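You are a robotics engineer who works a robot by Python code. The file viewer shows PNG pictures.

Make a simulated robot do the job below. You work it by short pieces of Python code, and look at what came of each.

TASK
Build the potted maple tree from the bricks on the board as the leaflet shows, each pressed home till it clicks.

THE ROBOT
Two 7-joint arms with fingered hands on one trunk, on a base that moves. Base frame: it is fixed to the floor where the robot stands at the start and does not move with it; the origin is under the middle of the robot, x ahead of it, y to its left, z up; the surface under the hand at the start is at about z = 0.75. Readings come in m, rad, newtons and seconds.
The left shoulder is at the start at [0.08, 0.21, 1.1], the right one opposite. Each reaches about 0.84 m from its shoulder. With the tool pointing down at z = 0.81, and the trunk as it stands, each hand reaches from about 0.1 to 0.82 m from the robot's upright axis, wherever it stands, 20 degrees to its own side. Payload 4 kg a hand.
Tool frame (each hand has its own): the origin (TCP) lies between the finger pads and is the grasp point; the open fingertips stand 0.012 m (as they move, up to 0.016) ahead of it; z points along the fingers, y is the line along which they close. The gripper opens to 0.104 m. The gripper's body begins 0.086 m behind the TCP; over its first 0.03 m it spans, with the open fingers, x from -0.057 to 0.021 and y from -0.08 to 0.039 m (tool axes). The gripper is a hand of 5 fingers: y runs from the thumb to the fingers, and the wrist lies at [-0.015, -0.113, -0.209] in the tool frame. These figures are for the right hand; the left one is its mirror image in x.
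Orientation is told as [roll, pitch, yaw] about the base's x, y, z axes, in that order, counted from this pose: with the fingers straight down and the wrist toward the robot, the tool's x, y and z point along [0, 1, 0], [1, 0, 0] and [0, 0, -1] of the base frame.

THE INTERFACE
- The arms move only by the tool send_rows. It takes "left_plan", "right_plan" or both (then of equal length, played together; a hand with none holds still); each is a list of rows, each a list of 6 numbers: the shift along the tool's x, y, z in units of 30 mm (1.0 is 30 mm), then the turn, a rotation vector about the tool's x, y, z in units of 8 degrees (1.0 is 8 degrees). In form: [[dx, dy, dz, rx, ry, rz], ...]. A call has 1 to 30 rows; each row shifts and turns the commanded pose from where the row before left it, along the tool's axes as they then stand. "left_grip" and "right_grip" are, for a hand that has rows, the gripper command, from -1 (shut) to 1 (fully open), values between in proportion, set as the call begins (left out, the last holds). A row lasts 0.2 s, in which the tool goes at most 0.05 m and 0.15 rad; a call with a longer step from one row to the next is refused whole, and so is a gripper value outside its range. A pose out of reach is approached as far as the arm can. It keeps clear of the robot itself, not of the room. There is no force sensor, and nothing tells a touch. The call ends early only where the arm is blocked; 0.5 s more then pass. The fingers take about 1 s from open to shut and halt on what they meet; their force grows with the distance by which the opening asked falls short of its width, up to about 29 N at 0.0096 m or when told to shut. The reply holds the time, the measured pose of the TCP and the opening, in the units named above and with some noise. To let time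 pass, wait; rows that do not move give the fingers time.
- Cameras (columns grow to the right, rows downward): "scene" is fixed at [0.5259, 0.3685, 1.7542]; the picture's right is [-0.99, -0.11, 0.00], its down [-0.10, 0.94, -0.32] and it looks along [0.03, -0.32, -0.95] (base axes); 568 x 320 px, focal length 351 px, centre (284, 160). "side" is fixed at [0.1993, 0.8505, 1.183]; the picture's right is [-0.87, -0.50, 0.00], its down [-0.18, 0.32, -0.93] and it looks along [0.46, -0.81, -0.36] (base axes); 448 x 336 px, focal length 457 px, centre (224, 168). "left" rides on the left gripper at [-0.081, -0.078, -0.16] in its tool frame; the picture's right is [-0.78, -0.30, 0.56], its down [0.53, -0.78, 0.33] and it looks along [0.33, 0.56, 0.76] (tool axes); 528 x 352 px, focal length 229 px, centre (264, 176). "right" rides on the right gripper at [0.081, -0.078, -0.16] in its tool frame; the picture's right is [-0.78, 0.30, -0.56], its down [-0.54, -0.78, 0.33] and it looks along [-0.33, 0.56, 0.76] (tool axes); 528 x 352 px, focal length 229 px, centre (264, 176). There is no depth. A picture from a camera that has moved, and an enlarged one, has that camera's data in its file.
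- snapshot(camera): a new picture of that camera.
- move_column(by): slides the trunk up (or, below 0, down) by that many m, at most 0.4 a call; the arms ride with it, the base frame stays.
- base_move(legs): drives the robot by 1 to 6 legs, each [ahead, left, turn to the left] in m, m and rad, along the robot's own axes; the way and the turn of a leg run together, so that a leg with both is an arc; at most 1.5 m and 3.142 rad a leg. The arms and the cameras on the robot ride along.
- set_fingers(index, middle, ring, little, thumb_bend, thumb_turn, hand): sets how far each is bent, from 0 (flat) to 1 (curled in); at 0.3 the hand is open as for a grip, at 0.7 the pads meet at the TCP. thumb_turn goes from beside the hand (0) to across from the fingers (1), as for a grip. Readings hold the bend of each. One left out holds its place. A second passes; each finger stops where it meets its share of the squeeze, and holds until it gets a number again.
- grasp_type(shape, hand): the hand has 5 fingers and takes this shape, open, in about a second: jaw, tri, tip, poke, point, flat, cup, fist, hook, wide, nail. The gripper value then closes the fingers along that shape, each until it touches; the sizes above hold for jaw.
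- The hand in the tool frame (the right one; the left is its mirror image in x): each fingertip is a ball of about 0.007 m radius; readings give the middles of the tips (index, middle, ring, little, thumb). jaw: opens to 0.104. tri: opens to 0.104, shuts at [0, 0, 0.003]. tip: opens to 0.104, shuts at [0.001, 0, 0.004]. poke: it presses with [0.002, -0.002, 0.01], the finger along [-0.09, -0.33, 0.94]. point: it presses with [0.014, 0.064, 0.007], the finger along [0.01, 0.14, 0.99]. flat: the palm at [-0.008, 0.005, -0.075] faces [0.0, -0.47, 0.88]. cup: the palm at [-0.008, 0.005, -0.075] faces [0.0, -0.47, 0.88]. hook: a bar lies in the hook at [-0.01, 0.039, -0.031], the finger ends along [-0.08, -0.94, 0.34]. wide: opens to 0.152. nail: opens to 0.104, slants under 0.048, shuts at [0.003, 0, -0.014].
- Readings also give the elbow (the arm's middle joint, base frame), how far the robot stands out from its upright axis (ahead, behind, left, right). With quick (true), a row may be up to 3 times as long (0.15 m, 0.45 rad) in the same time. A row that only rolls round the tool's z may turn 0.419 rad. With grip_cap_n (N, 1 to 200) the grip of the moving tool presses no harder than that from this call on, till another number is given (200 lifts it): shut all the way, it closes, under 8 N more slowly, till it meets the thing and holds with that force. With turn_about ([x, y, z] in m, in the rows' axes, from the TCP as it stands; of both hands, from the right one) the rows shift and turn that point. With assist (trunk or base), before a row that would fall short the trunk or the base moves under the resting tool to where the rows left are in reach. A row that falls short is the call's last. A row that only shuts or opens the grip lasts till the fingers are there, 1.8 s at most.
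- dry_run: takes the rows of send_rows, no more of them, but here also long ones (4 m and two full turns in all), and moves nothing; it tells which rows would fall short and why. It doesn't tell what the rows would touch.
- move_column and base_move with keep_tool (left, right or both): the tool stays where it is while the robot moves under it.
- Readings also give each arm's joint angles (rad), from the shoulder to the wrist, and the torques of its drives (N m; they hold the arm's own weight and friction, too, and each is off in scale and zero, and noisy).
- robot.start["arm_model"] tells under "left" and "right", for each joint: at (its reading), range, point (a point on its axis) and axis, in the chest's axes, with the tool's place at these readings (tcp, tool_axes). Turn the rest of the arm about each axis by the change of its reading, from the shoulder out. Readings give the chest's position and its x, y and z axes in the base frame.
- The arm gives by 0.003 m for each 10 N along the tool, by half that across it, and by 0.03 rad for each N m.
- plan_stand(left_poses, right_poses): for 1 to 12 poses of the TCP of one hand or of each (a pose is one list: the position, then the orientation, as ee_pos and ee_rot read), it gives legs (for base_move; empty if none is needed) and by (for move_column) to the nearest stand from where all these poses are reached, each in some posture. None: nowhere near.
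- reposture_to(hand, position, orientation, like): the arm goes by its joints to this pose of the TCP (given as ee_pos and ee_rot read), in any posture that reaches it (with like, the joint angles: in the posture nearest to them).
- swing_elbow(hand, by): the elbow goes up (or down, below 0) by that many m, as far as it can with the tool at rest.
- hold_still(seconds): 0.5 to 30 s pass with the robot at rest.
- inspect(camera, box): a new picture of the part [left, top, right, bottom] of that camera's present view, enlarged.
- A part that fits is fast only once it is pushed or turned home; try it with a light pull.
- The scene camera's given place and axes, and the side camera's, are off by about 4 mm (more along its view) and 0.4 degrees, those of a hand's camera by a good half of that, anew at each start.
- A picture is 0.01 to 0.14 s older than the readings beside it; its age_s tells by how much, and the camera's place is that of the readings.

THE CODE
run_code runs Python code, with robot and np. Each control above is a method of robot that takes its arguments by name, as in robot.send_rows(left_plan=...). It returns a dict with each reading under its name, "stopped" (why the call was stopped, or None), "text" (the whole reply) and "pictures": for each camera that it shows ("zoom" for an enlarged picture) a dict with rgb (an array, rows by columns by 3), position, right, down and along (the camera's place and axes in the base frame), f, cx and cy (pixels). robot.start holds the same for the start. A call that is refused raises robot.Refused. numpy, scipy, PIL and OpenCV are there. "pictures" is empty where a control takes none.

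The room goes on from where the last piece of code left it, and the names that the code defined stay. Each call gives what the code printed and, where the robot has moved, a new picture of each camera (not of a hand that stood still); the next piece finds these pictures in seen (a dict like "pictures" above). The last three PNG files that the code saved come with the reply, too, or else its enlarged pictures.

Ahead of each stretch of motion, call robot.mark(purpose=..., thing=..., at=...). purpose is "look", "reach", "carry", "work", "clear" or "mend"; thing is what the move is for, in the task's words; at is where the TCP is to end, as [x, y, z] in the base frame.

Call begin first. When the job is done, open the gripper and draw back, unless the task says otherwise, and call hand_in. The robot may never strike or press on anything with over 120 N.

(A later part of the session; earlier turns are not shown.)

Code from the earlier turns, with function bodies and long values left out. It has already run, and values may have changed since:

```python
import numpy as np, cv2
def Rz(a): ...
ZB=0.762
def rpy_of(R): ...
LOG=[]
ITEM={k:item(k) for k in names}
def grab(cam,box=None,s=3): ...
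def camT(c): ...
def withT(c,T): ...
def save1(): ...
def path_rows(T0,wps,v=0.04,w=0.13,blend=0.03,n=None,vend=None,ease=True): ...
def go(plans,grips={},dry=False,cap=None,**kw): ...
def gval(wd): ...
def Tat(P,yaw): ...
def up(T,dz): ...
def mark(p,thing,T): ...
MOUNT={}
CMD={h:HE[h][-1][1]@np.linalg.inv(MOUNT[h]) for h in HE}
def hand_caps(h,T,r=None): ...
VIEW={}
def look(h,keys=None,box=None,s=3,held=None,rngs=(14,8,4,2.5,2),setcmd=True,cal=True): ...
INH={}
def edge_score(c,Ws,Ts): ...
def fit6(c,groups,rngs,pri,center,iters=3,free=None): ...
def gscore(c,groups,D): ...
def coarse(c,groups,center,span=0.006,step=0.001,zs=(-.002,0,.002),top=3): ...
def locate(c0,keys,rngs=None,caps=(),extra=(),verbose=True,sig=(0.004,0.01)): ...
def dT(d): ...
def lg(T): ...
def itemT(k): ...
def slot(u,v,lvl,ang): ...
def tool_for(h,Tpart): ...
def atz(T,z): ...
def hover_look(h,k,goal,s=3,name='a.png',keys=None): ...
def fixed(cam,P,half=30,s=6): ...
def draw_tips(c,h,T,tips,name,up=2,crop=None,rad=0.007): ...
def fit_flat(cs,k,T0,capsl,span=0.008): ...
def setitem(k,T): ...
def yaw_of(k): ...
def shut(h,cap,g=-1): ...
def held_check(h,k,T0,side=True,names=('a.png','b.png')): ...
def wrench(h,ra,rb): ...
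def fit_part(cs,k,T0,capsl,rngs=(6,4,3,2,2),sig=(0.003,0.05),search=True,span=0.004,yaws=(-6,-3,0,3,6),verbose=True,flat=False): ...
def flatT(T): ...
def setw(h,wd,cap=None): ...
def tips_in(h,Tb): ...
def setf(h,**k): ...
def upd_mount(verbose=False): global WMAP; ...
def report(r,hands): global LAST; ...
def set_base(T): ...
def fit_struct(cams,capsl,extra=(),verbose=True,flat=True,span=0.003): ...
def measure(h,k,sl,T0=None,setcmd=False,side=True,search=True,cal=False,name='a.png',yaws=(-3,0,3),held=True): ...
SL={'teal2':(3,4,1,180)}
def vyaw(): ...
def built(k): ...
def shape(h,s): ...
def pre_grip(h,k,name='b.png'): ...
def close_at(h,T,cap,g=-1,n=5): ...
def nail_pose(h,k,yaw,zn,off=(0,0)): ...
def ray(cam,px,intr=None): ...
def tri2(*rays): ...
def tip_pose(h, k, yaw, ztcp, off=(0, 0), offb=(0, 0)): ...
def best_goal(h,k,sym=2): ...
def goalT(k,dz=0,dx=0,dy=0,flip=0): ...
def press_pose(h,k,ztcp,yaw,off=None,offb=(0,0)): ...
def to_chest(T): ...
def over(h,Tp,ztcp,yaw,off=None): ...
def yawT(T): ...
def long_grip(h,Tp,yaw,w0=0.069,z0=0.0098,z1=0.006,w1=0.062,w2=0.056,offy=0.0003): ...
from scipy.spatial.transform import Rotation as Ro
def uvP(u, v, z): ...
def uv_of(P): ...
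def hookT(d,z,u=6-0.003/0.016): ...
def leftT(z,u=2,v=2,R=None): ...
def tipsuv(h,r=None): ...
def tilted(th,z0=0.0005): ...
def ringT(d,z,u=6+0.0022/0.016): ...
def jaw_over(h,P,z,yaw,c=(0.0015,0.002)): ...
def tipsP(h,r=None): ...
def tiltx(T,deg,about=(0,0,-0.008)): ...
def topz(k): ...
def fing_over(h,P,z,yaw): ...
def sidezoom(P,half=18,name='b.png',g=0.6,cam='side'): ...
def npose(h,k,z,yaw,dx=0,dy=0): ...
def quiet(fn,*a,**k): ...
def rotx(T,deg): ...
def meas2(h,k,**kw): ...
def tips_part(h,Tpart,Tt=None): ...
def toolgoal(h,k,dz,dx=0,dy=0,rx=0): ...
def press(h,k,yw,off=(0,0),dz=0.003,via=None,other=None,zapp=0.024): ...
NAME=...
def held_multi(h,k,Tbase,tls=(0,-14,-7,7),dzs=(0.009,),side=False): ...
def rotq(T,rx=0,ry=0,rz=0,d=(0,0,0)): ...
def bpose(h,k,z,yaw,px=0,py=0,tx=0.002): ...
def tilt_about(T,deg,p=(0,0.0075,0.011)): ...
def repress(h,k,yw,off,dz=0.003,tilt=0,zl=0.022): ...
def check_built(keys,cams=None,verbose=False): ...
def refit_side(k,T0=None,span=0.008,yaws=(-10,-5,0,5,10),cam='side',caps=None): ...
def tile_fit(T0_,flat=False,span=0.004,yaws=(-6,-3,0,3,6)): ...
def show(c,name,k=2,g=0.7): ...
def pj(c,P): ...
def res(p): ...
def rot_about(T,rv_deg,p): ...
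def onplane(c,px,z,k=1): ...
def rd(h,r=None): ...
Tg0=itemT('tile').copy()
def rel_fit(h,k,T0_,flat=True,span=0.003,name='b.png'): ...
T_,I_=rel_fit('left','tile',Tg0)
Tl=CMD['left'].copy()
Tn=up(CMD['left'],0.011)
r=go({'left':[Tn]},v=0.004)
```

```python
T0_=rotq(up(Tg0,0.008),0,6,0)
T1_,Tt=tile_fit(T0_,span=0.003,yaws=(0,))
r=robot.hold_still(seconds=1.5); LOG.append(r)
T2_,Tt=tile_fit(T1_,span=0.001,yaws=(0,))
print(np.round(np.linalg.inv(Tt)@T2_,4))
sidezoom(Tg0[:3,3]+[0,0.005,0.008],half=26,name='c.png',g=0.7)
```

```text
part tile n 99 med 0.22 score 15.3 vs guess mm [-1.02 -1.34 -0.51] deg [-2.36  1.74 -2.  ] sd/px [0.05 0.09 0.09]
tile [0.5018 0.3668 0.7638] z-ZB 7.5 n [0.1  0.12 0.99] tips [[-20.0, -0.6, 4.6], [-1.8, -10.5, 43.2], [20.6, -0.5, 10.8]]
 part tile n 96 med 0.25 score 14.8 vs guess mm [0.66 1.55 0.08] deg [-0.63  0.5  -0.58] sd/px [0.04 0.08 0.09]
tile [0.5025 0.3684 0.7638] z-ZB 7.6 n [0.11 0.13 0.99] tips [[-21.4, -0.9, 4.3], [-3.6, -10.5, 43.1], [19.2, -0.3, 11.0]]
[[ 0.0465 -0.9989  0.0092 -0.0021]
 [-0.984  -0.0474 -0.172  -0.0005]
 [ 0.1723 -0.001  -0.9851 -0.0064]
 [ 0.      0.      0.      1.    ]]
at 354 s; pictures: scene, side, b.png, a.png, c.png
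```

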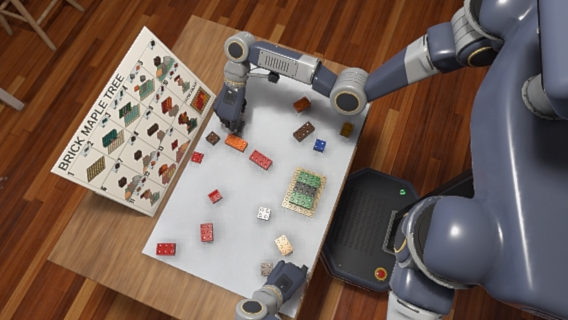

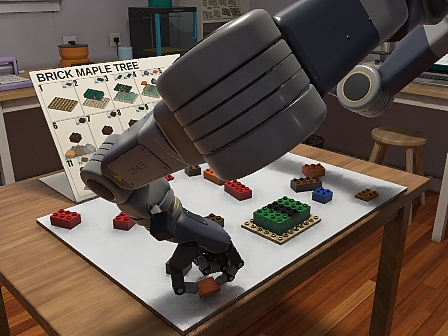

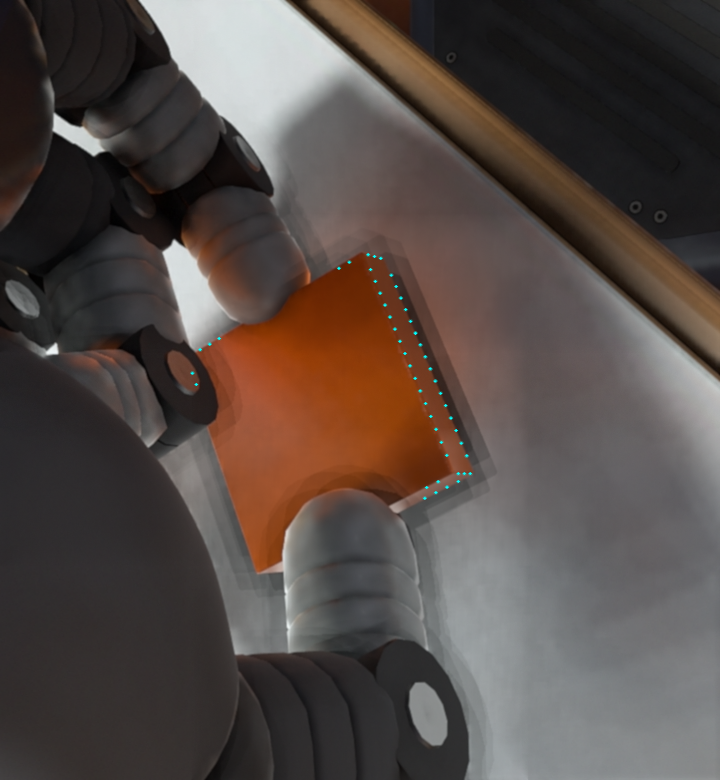

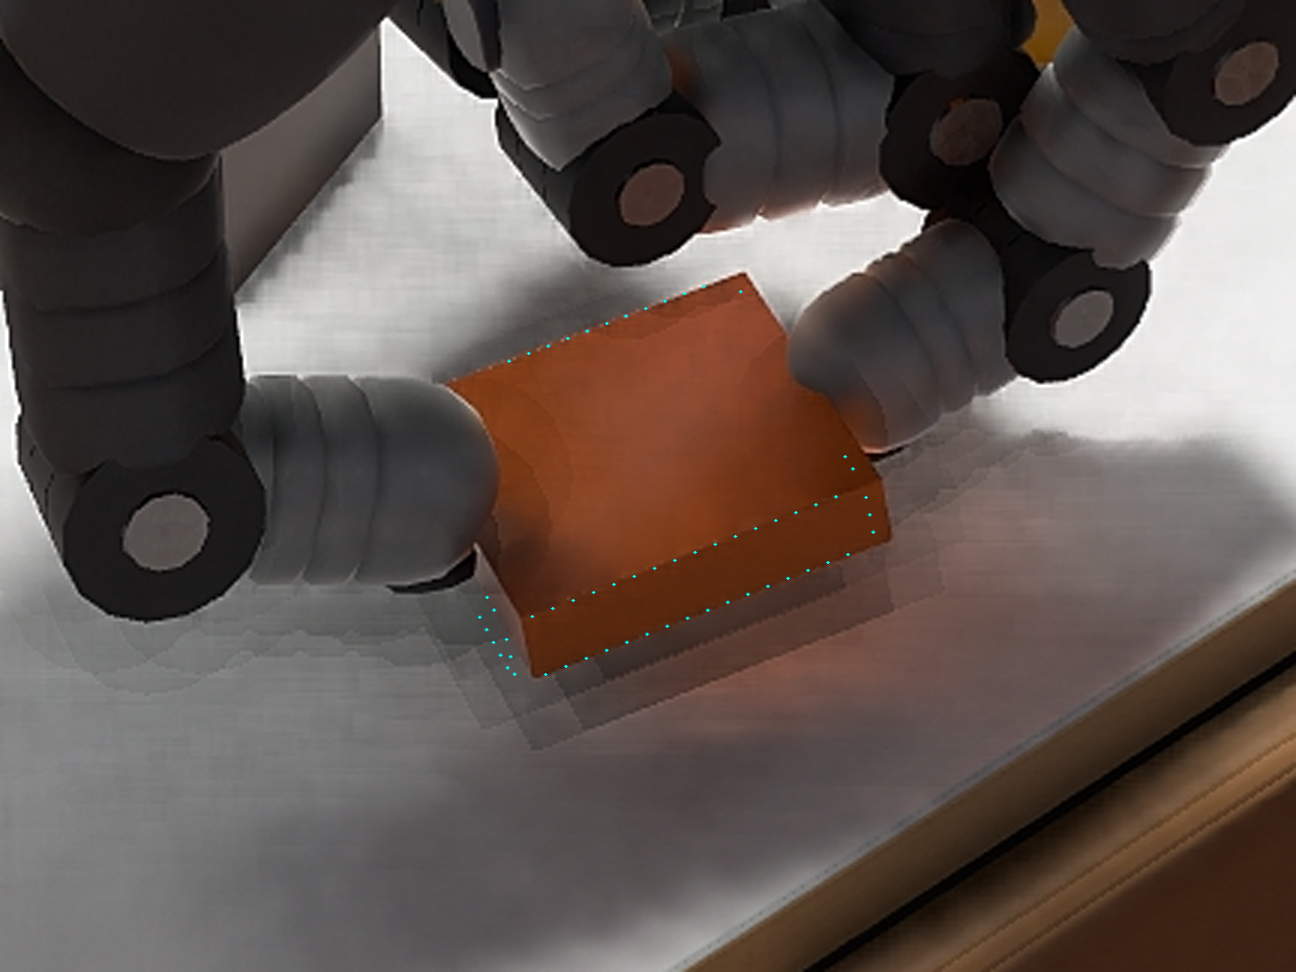

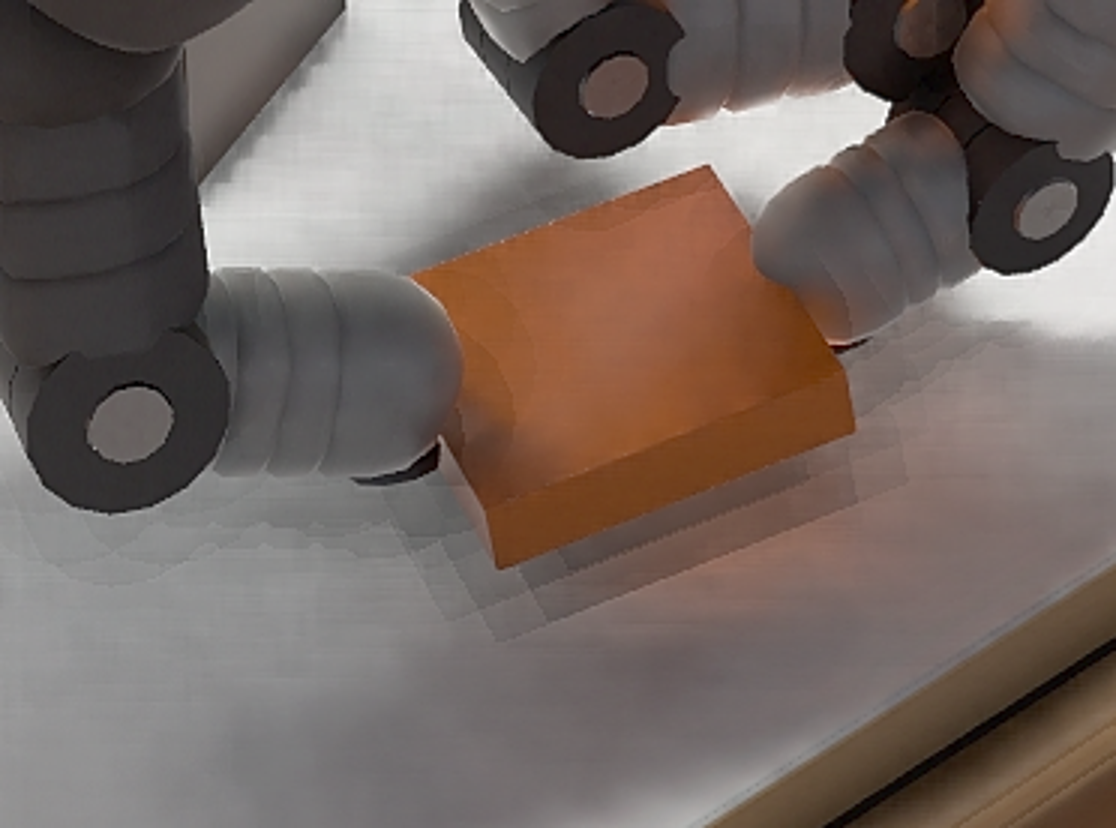

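```python
I_=np.linalg.inv(Tt)@T2_; I_[1,3]+=0.0006
INH['left']=I_
CMD['left']=Tt.copy()
del ITEM['tile']
SL['tile']=(2,2,5,180)
def toolgoal(h,k,dz,dx=0,dy=0,rx=0,ry=0):
    return tool_for(h,rotq(goalT(k),rx,ry,0,(dx,dy,dz)))
Tg=toolgoal('left','tile',0.020,ry=7)
print(Tg[:3,3],np.degrees(rpy_of(Tg[:3,:3])))
planL=[up(CMD['left'],0.05),up(Tg,0.012),Tg]
go({'left':planL},dry=True,v=0.022,w=0.08)
mark('carry',NAME['tile'],Tg)
r=go({'left':planL},v=0.022,w=0.08)
print(r['left_gripper_width'],r['left_fingertips'])
Tp=measure('left','tile',SL['tile'],setcmd=True)
print(np.round(tips_part('left',Tp),1)[[0,4]])
```

```text
[0.4844 0.149  0.8019] [   0.1981    2.9127 -102.2052]
15 rows; every row is in reach
left fingertips at the last pose, as now bent (base frame): [[0.475, 0.131, 0.818], [0.491, 0.15, 0.854], [0.507, 0.149, 0.863], [0.518, 0.147, 0.869], [0.484, 0.171, 0.821]]
left t 357.6 stopped None pos [0.4859 0.1491 0.8027] err mm [1.6 0.1 0.8] rot err [ 0.1  0.2 -0.2] w 0.0259 chest z 1.2007 elbow [0.4351, 0.5247, 1.0917]
0.0259 [[-0.0022, 0.0198, -0.0143], [0.0086, -0.0039, -0.0495], [0.0246, -0.0074, -0.0576], [0.0363, -0.0092, -0.0625], [-0.0008, -0.0213, -0.014]]
locate n 560 med 0.43 score 22.3 shift mm [ 0.8  0.6 -1.1] poor {}
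 tool by vision [0.4851 0.1475 0.8014] [  -0.17    2.95 -102.52] vs cmd mm [ 0.73 -1.43 -0.46] [ 0.11  0.35 -0.29]
 base n 1719 med 0.45 score 15.2 moved mm [-0.   -0.08  0.  ] deg [ 0.    0.   -0.03]
 part tile n 94 med 0.16 score 23.3 vs guess mm [-0.46  0.76  0.29] deg [ 1.29  2.68 -0.03] sd/px [0.08 0.16 0.2 ]
 => part in goal frame mm [-0.51 -0.44 19.85] deg [ 3.3   6.43 -0.09] in hand [-2.7 -0.6 -6.7]
[[-21.3  -1.2   4.3]
 [ 19.3  -0.5  10.6]]
at 358 s; pictures: scene, left, side, a.png
```

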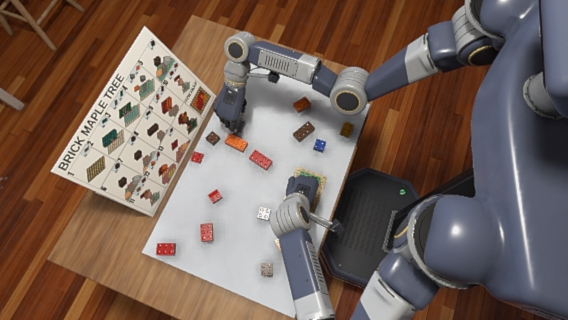

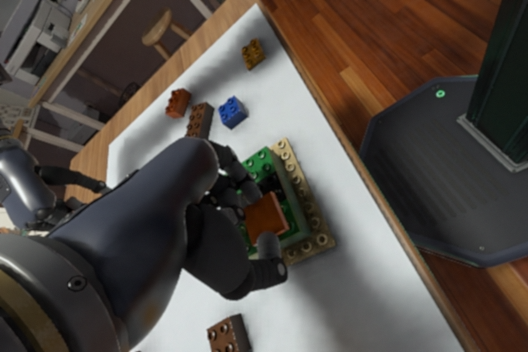

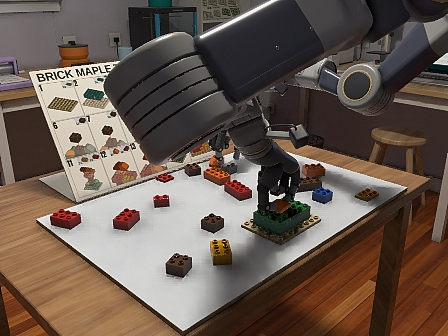

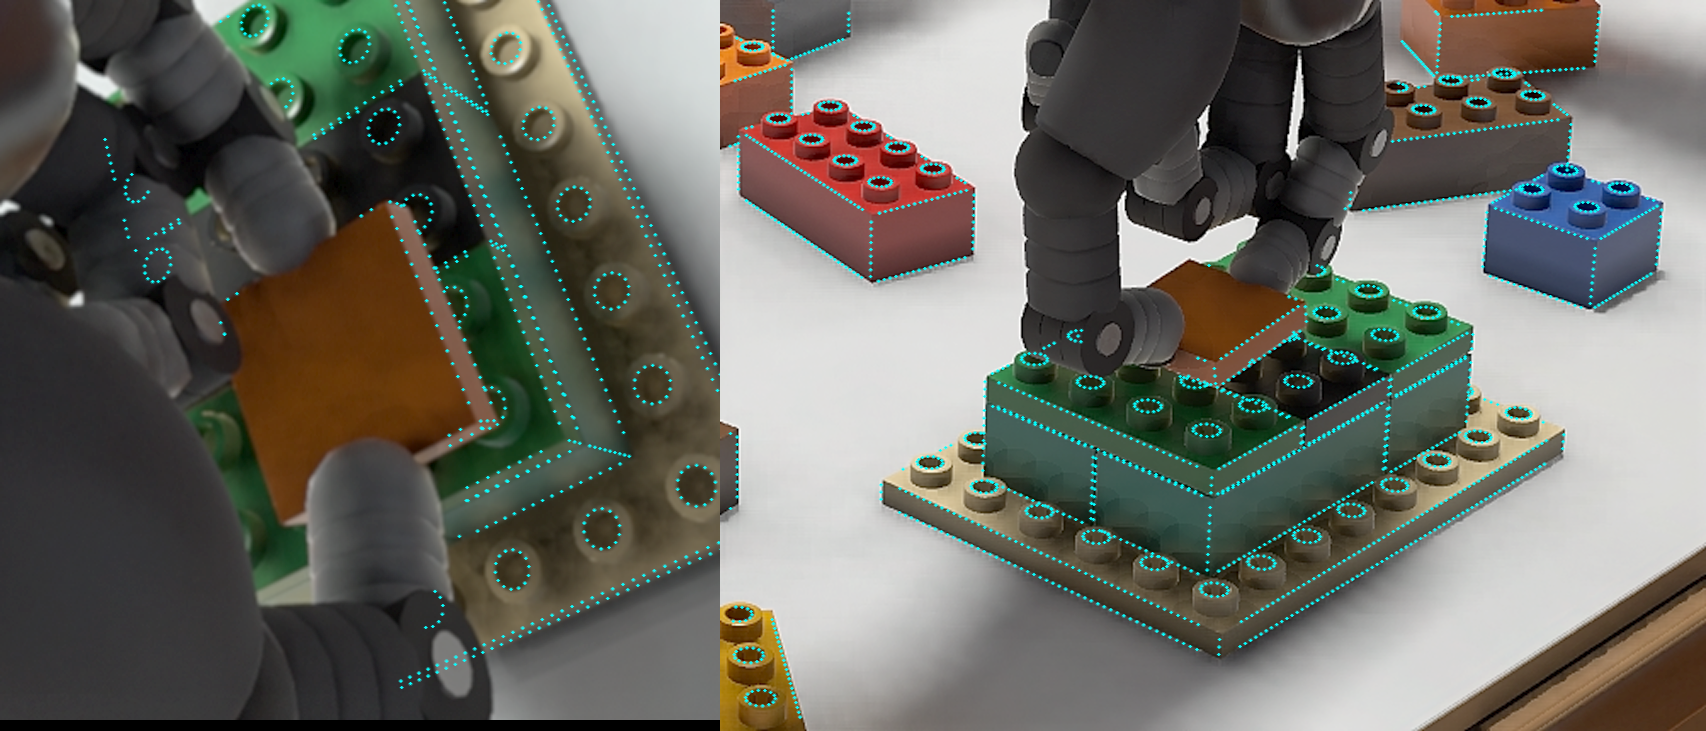

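```python
Tg=toolgoal('left','tile',0.0075,0.0002,0,ry=6)
r=go({'left':[Tg]},v=0.005)
Tp=measure('left','tile',SL['tile'],setcmd=True)
print(np.round(tips_part('left',Tp),1)[[0,4]])
```

```text
left t 358.6 stopped None pos [0.4847 0.1511 0.7913] err mm [-0.5  2.8  2.1] rot err [-0.3 -0.2  0.4] w 0.0259 chest z 1.2007 elbow [0.4187, 0.5318, 1.0871]
locate n 530 med 0.37 score 22.0 shift mm [ 1.1 -0.4 -0.4] poor {}
 tool by vision [0.4848 0.1488 0.7889] [   3.29    3.03 -101.77] vs cmd mm [-0.45  0.48 -0.26] [-0.22 -0.11  0.29]
 base n 1522 med 0.43 score 15.2 moved mm [-0.06 -0.01  0.  ] deg [0.   0.   0.03]
 part tile n 95 med 0.16 score 23.0 vs guess mm [-0.   -0.03  0.03] deg [-0.51 -0.23 -0.28] sd/px [0.09 0.17 0.21]
 => part in goal frame mm [0.55 0.5  7.26] deg [-0.51  6.63 -0.04] in hand [-2.7 -0.5 -6.7]
[[-21.3  -1.3   4.1]
 [ 19.3  -0.5  10.8]]
at 359 s; pictures: scene, left, side, a.png
```

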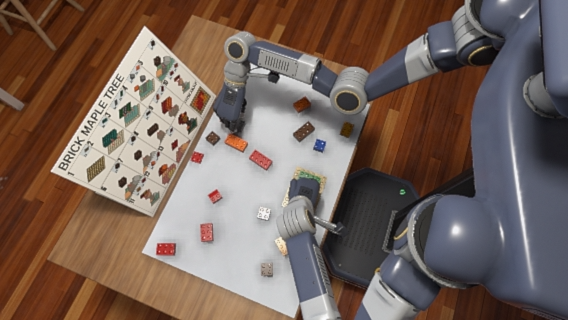

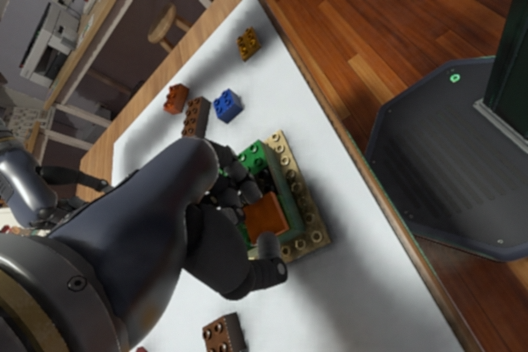

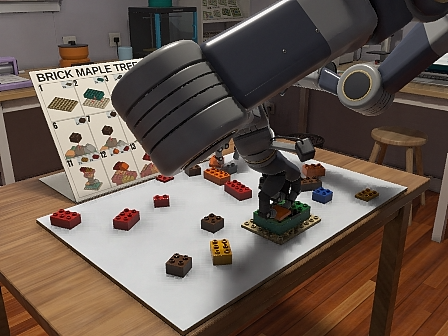

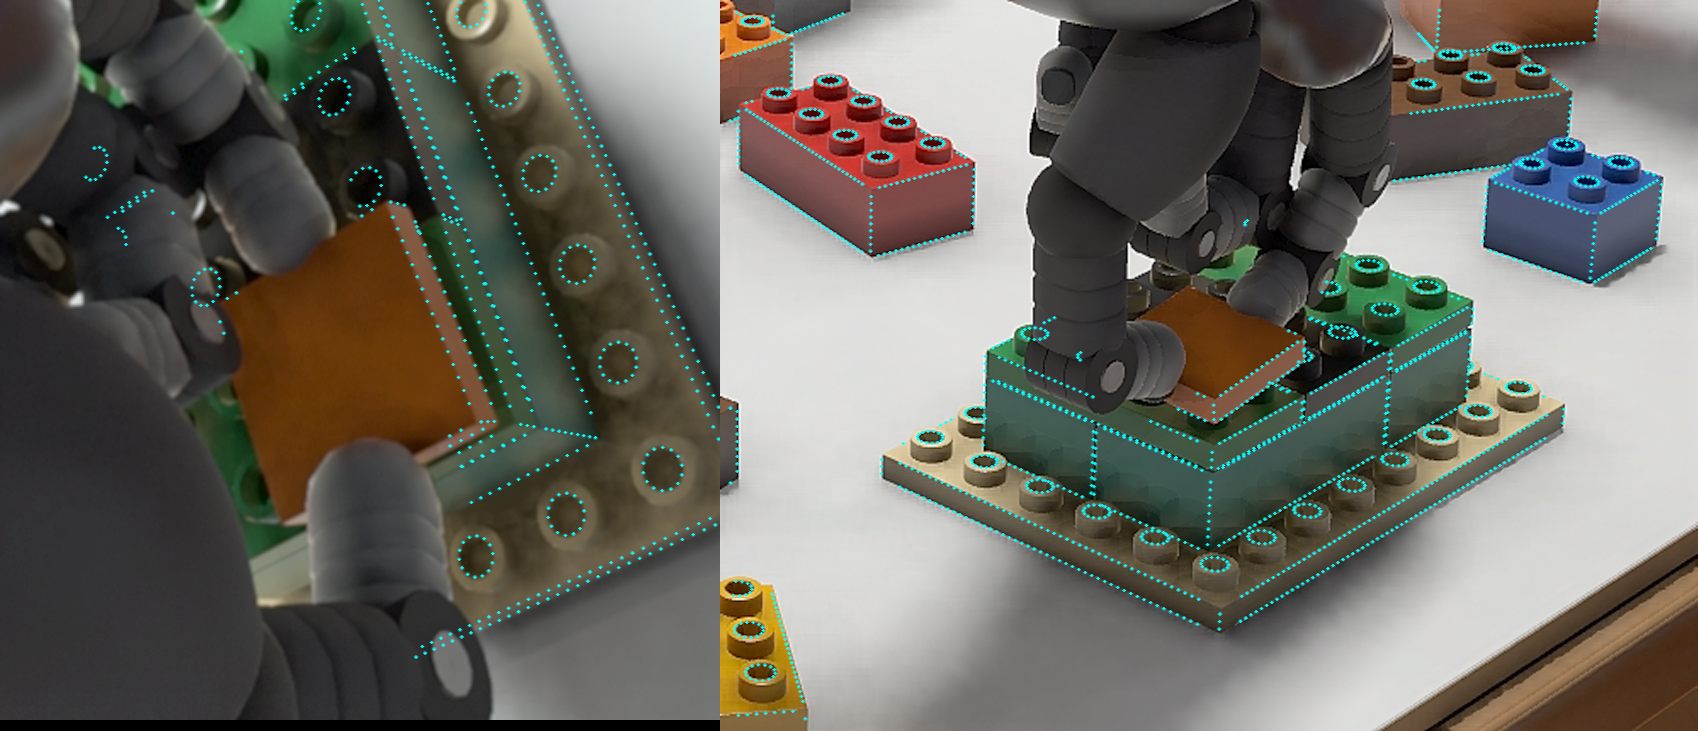

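```python
Tg=toolgoal('left','tile',0.0056,0.0,0,ry=6.3)
r=go({'left':[Tg]},n=3)
print(r['left_fingertips'])
Tp=measure('left','tile',SL['tile'],setcmd=False)
print(np.round(tips_part('left',Tp),1)[[0,4]])
```

```text
left t 359.7 stopped None pos [0.4847 0.1505 0.7874] err mm [-0.3  2.3  0.1] rot err [ 0.4 -0.2 -0.1] w 0.0259 chest z 1.2007 elbow [0.4231, 0.5253, 1.0843]
[[-0.0022, 0.0198, -0.0143], [0.0086, -0.0039, -0.0495], [0.0246, -0.0074, -0.0576], [0.0363, -0.0092, -0.0625], [-0.0008, -0.0213, -0.014]]
locate n 517 med 0.35 score 21.8 shift mm [ 0.2 -0.2 -0.5] poor {}
 tool by vision [0.4845 0.1486 0.7867] [   2.84    3.83 -101.88] vs cmd mm [-0.6   0.44 -0.56] [ 0.42 -0.13 -0.1 ]
 base n 1513 med 0.44 score 15.1 moved mm [ 0.   -0.02  0.  ] deg [ 0.  0. -0.]
 part tile n 97 med 0.16 score 23.3 vs guess mm [-0.02  0.08  0.12] deg [ 0.   -0.03  0.05] sd/px [0.08 0.16 0.2 ]
 => part in goal frame mm [0.31 0.75 5.15] deg [-0.04  5.85 -0.05] in hand [-2.8 -0.6 -6.8]
[[-21.6  -2.1   4.6]
 [ 19.   -1.2  11. ]]
at 360 s; pictures: scene, side, a.png
```

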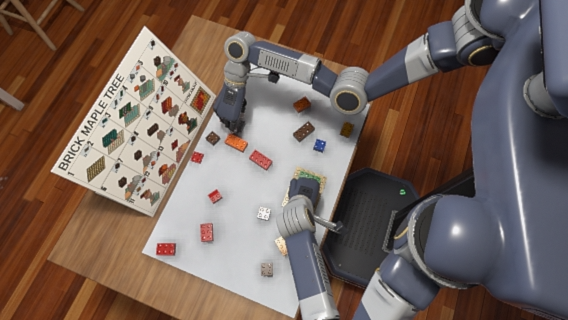

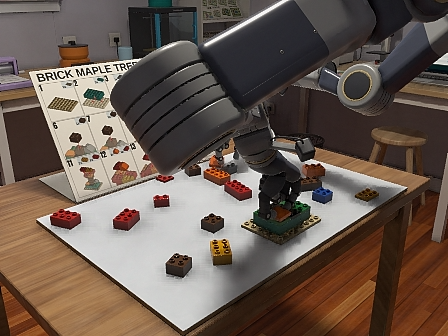

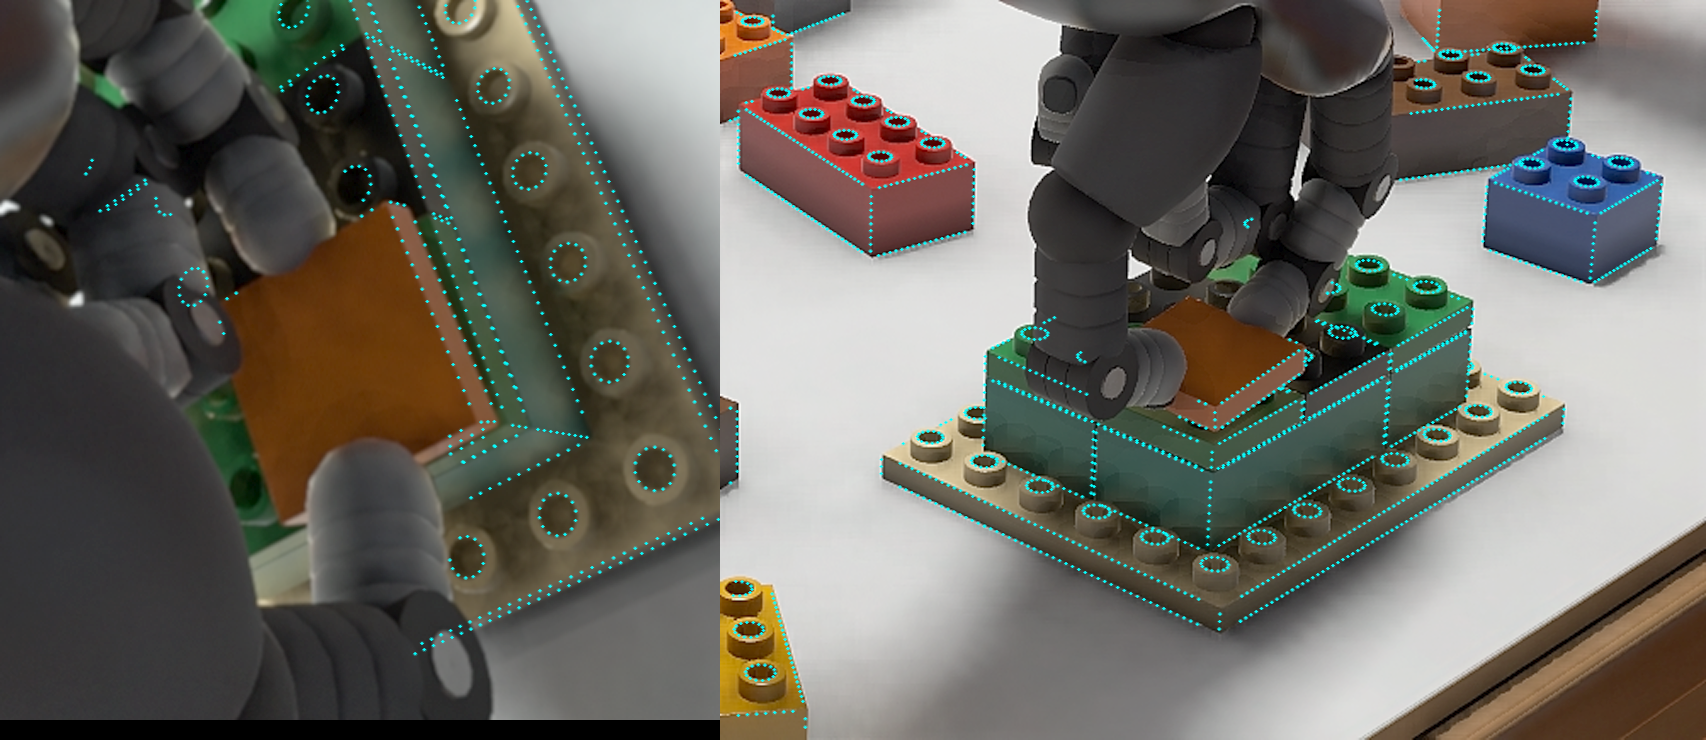

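```python
Tg=CMD['left'].copy(); Tg[:3,3]+=-goalT('tile')[:3,1]*0.0008
r=go({'left':[Tg]},n=2)
mark('clear',NAME['tile'],Tg)
r=setw('left',0.035,8)
Tp=measure('left','tile',SL['tile'],T0=goalT('tile',0.0038),held=False)
print(np.round(tips_part('left',Tp),1)[[0,4]])
```

```text
left t 360.2 stopped None pos [0.4852 0.1501 0.7878] err mm [-0.6  2.2  0.5] rot err [ 0.4 -0.2 -0.1] w 0.0259 chest z 1.2007 elbow [0.4238, 0.5263, 1.0855]
left t 360.9 stopped None pos [0.4873 0.149  0.7874] err mm [1.5 1.1 0.1] rot err [ 0.4 -0.2 -0.1] w 0.0338 chest z 1.2007 elbow [0.4238, 0.5269, 1.0812]
[[-0.0022, 0.024, -0.0137], [0.0091, -0.0038, -0.0466], [-0.0005, -0.0253, -0.0145]] [0.68, 0.93, 0.95, 0.96, 0.49, 1.0] [0.44, 6.96, 1.69, 5.79, 0.23, 0.64, 0.06]
locate n 520 med 0.37 score 22.0 shift mm [-0.1 -0.1  0.3] poor {}
 tool by vision [0.4851 0.148  0.787 ] [   2.88    3.82 -101.89] vs cmd mm [-0.78  0.03 -0.25] [ 0.41 -0.17 -0.11]
 base n 1496 med 0.45 score 15.2 moved mm [0.01 0.04 0.  ] deg [ 0.    0.   -0.01]
 part tile n 111 med 0.23 score 23.0 vs guess mm [-0.31  0.04  1.01] deg [-4.91 -0.1   0.15] sd/px [0.07 0.13 0.17]
 => part in goal frame mm [-0.08  0.32  4.81] deg [-1.36  4.72  0.16] in hand [-3.1 -0.7 -6.2]
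[[-25.3  -2.7   4.2]
 [ 23.4  -2.   12. ]]
at 361 s; pictures: scene, left, side, a.png
```

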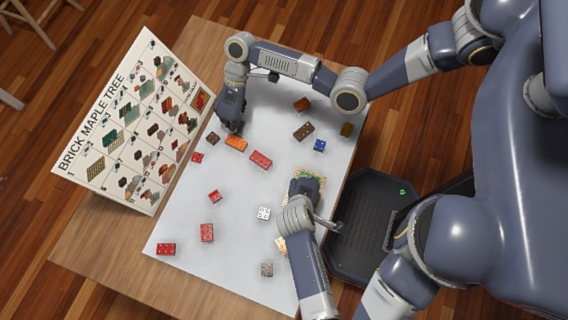

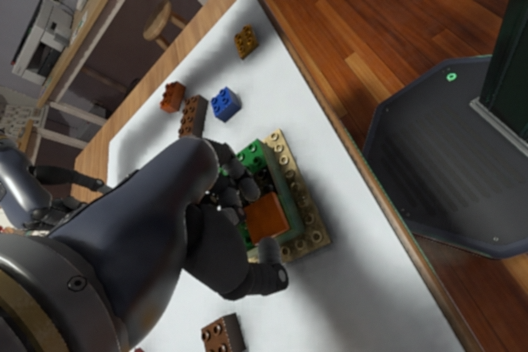

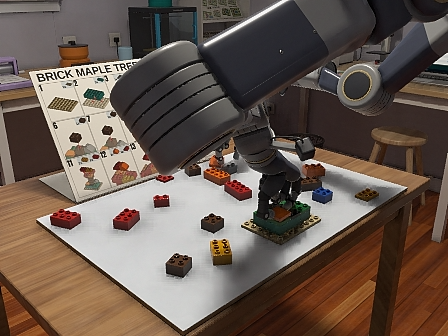

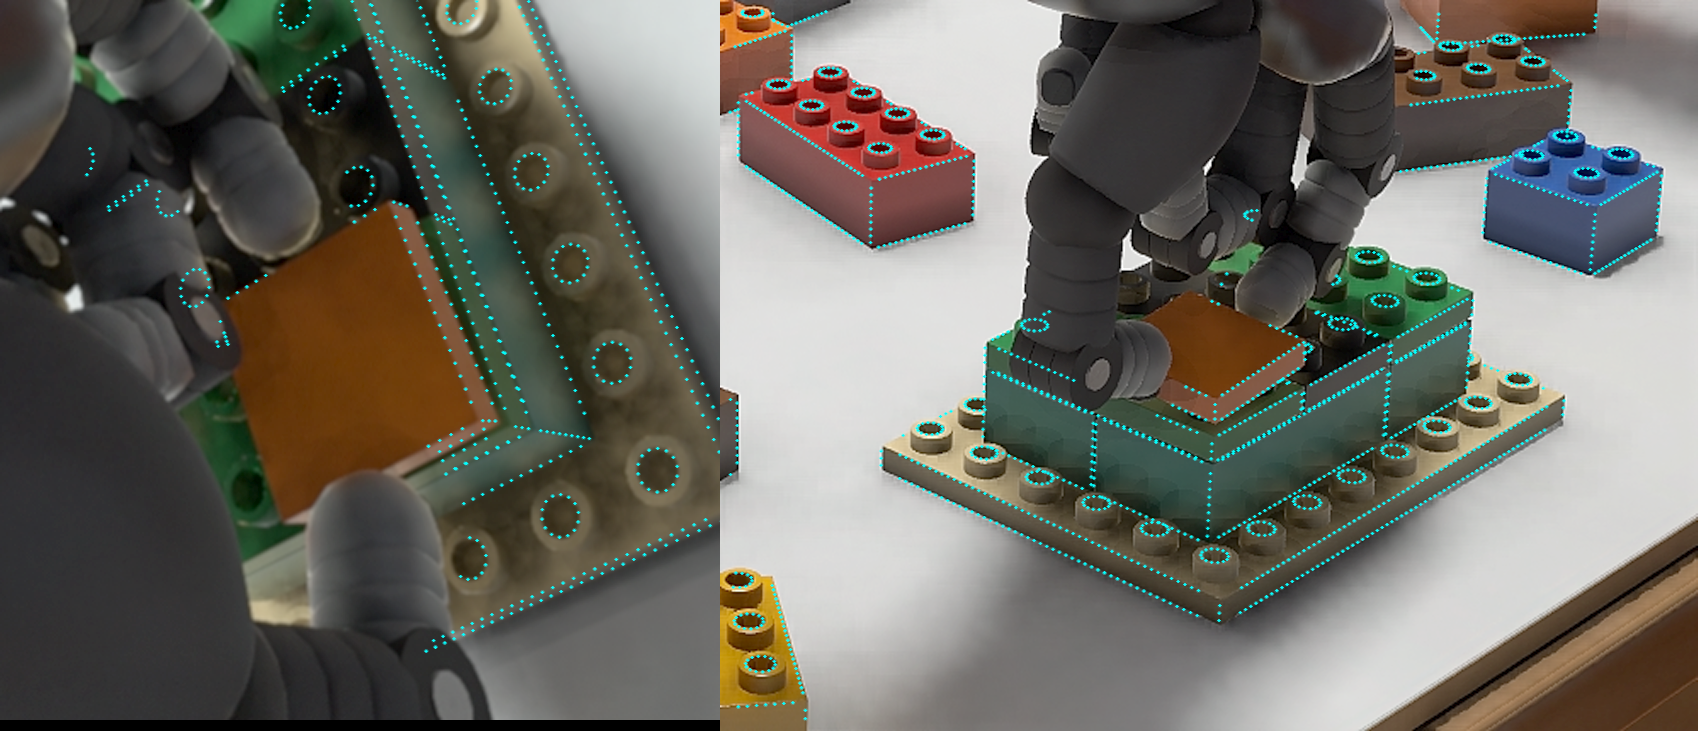

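```python
cLk=VIEW['left']
cf=look('left',setcmd=False,cal=False); Tt=camT(cf)@np.linalg.inv(MOUNT['left'])
cL=withT(grab('left',[235,235,315,310],6),camT(cf)); cS=fixed('side',(Tt@np.array([0,-0.04,-0.015,1]))[:3],half=16,s=6)
show(cL,'b.png',2); show(cS,'a.png',4)
```

```text
locate n 1135 med 0.4 score 16.5 shift mm [-0.1 -0.4  0.6] poor {'teal3': 0.73, 'green1': 0.96, 'black': 0.91, 'green2': 0.93}
 tool by vision [0.485  0.1479 0.7872] [   2.83    3.87 -101.87] vs cmd mm [-0.87 -0.04 -0.08] [ 0.47 -0.13 -0.08]
b.png (450, 480, 3) 2
a.png (168, 234, 3) 4
at 361 s; pictures: b.png, a.png
```

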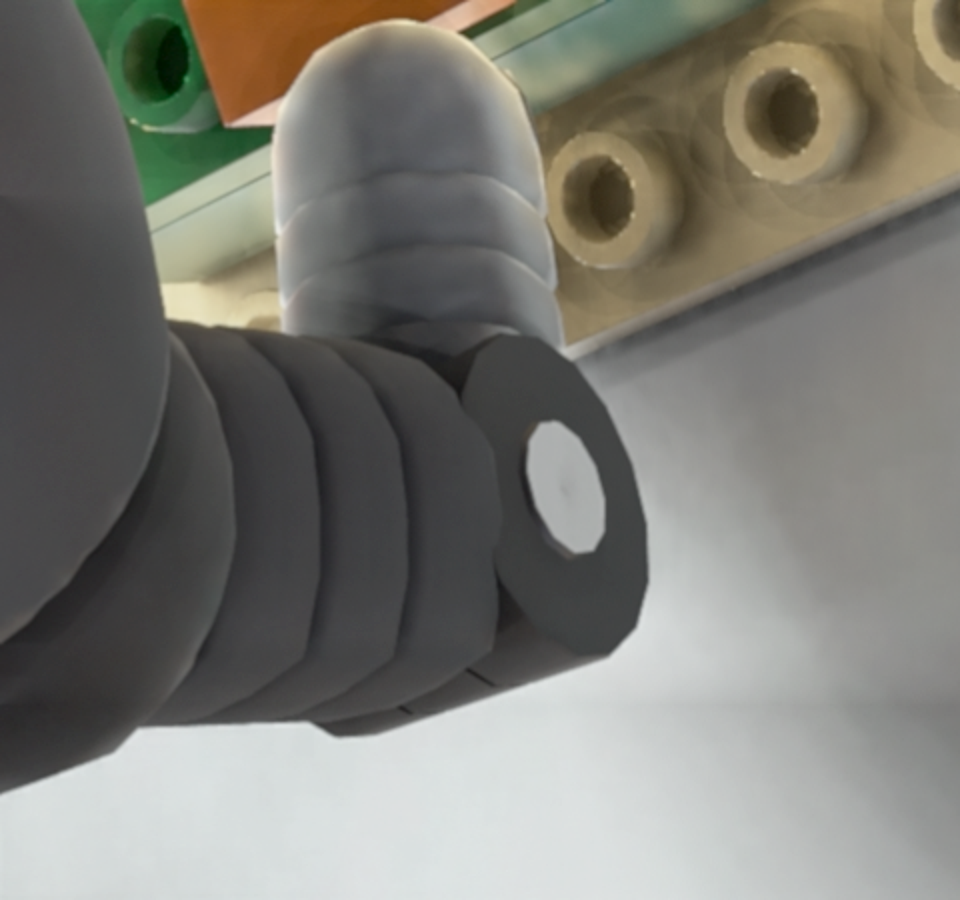

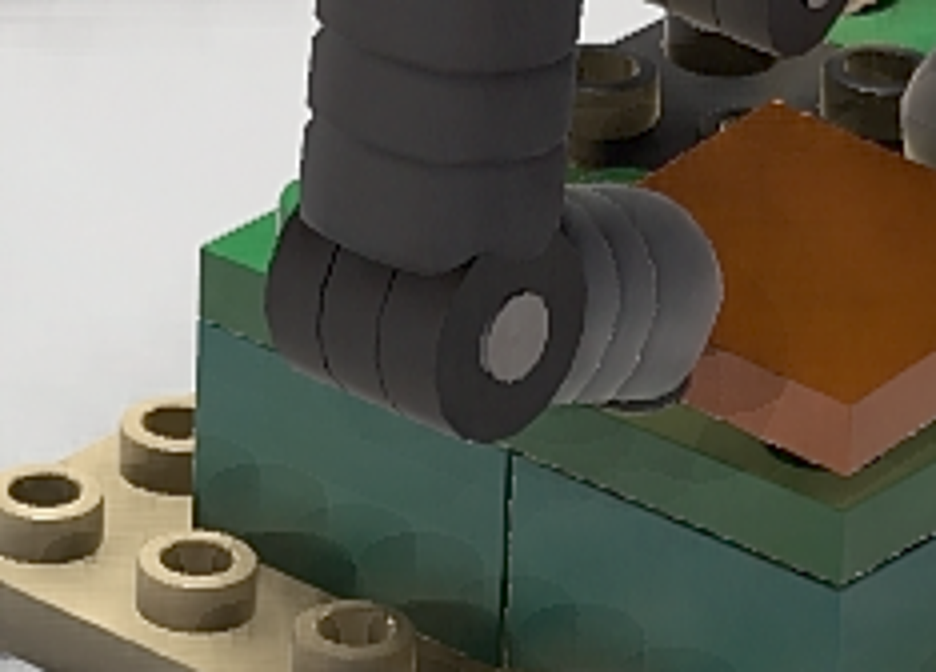

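```python
def cray(c,px,k=1):
    Tc=camT(c); u=(px[0]+0.5)/k-0.5; v=(px[1]+0.5)/k-0.5
    d=Tc[:3,:3]@np.array([(u-c['cx'])/c['f'],(v-c['cy'])/c['f'],1]); return Tc[:3,3],d/np.linalg.norm(d)
def tri_(*rs):
    A=np.zeros((3,3)); b=np.zeros(3)
    for o,d in rs: M=np.eye(3)-np.outer(d,d); A+=M; b+=M@o
    P=np.linalg.solve(A,b); return P,[np.linalg.norm(np.cross(P-o,d)) for o,d in rs]
P,e=tri_(cray(cL,(567,487),2),cray(cS,(517,335),4))
q=(np.linalg.inv(Tt)@np.r_[P,1])[:3]; print(q,e)
print(LOG[-1]['left_fingertips'][4])
```

```text
[-0.0084 -0.0486 -0.0221] [np.float64(5.705547864928213e-05), np.float64(5.705547864937235e-05)]
[-0.0005, -0.0253, -0.0145]
at 361 s; pictures: none, as the robot has not moved
```

```python
KN=np.array([0.001,-0.0486,-0.022])
def knuckle(P,z,yaw,tilt=-40):
    Tt=Tat([0,0,0],yaw); Tt[:3,:3]=Tt[:3,:3]@Ro.from_euler('x',tilt,degrees=True).as_matrix()
    Tt[:3,3]=np.array([P[0],P[1],z])-Tt[:3,:3]@KN; return Tt
yw=vyaw()-90
tz=topz('green2'); Pg=(goalT('green2')@np.array([0,0.008,0,1]))[:3]; Pt=goalT('tile')[:3,3]
K1=knuckle(Pg,tz+0.020,yw); K2=knuckle(Pg,tz+0.002,yw); K3=knuckle(Pt,tz+0.026,yw); K4=knuckle(Pt,tz+0.004,yw)
for p in [(-0.001,0.024,-0.014),(-0.0005,-0.0253,-0.0145),(0.015,-0.113,-0.209),(-0.081,-0.078,-0.16)]:
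    print(np.round((K4@np.r_[p,1])[:3],3))
go({'left':[up(CMD['left'],0.03),up(K1,0.015),K1,K2,up(K1,0.006),K3,K4]},dry=True)
```

```text
[0.465 0.091 0.833]
[0.475 0.127 0.801]
[0.539 0.309 0.894]
[0.432 0.278 0.879]
12 rows; every row is in reach
left fingertips at the last pose, as now bent (base frame): [[0.46, 0.093, 0.837], [0.482, 0.132, 0.844], [0.5, 0.135, 0.849], [0.511, 0.137, 0.853], [0.471, 0.13, 0.806]]
at 361 s; pictures: scene, side
```

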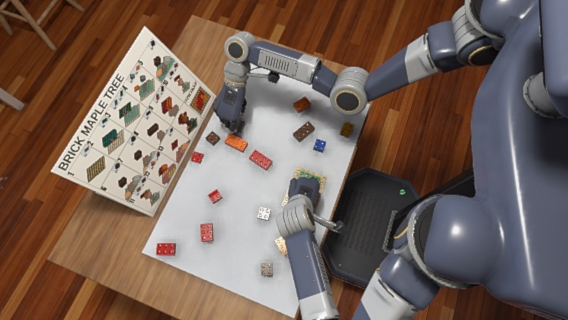

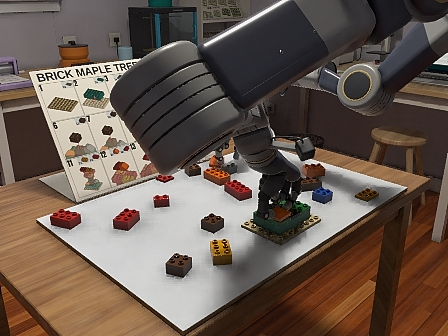

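```python
mark('work',NAME['green2'],K2)
ra=go({'left':[up(CMD['left'],0.03),up(K1,0.015),K1]},v=0.025,w=0.12,cap=200)
rb=go({'left':[K2]},v=0.006)
print(wrench('left',ra,rb)[0],ra['left_fingertips'][4],rb['left_fingertips'][4])
sidezoom(goalT('black')[:3,3]+[0,0,0.008],half=30,name='a.png')
```

```text
left t 363.5 stopped None pos [0.4649 0.0273 0.8226] err mm [ 0.   1.4 -0. ] rot err [ 0.3 -0.2 -0.1] w 0.0343 chest z 1.1993 elbow [0.3484, 0.4695, 0.9677]
left t 365.0 stopped None pos [0.4653 0.0267 0.8121] err mm [0.4 0.8 7.5] rot err [ 1.  -0.5 -0.1] w 0.0358 chest z 1.1995 elbow [0.3462, 0.4654, 0.9645]
[  1.1955  10.6757 -11.9557] [-0.0005, -0.0253, -0.0145] [-0.0014, -0.0224, -0.0159]
at 365 s; pictures: scene, left, side, a.png
```

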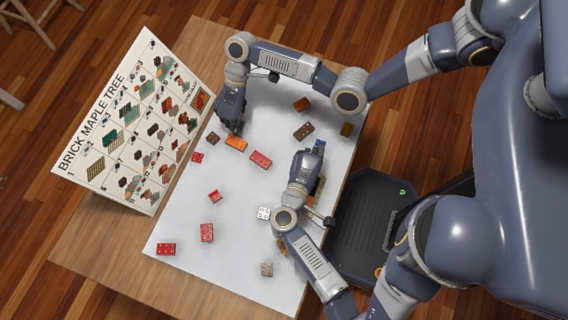

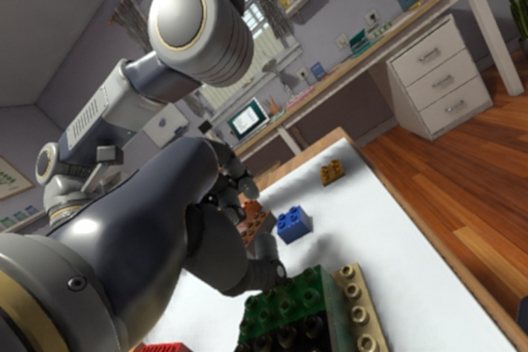

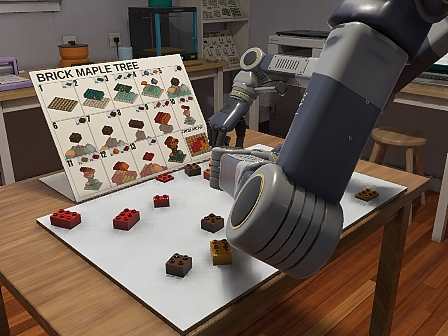

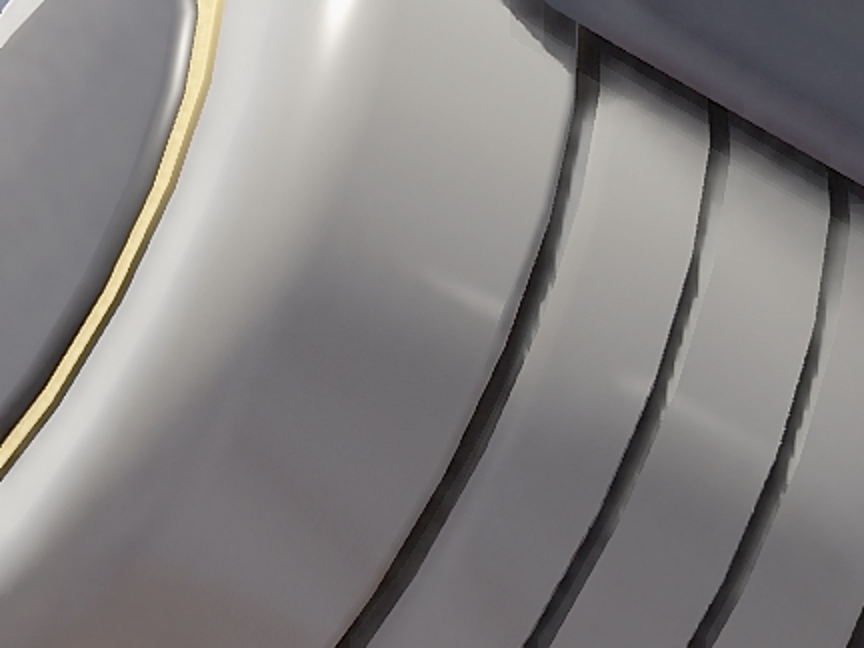

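```python
c_=grab('left',[225,235,385,352],5); show(c_,'b.png',1,g=0.55)
```

```text
b.png (585, 800, 3) 1
at 365 s; pictures: b.png
```

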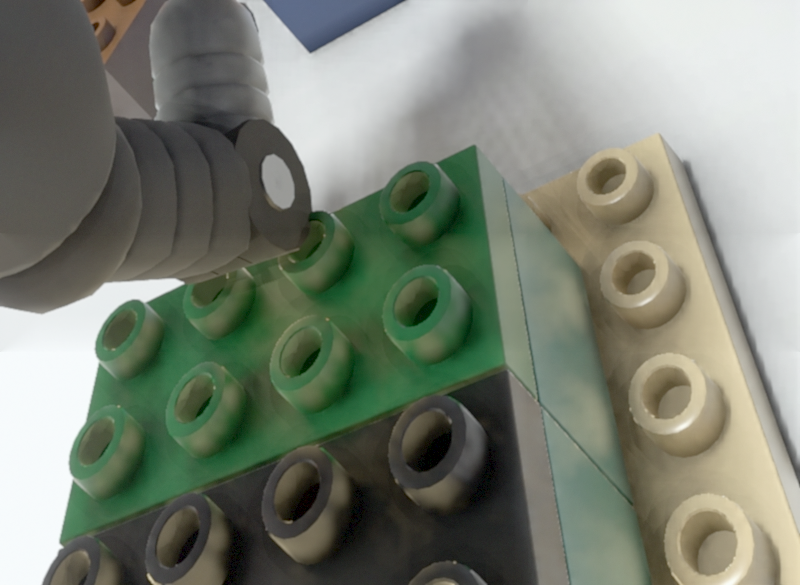

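```python
K3=knuckle(Pt,tz+0.026,yw); K4=knuckle(Pt,tz+0.004,yw)
mark('work',NAME['tile'],K4)
ra=go({'left':[up(K1,0.008),up(K3,0.002),K3]},v=0.02,blend=0.005)
rb=go({'left':[K4]},v=0.005)
print(wrench('left',ra,rb)[0],ra['left_fingertips'][4],rb['left_fingertips'][4])
c_=grab('left',[215,215,375,340],5); show(c_,'b.png',1,g=0.55)
sidezoom(goalT('tile')[:3,3]+[0,0,0.003],half=20,name='a.png')
```

```text
left t 366.7 stopped None pos [0.4682 0.1015 0.828 ] err mm [ 0.3  1.9 -0.6] rot err [ 0.2 -0.1 -0.1] w 0.0381 chest z 1.1975 elbow [0.3159, 0.506, 0.9946]
left t 368.4 stopped None pos [0.4676 0.1024 0.8153] err mm [-0.3  2.8  8.7] rot err [ 1.2 -0.5 -0.1] w 0.0358 chest z 1.1983 elbow [0.3151, 0.5014, 0.9899]
[ -0.0004  10.7913 -15.4018] [-0.0021, -0.026, -0.0152] [-0.0015, -0.0223, -0.0162]
b.png (625, 800, 3) 1
at 368 s; pictures: scene, left, side, b.png, a.png
```

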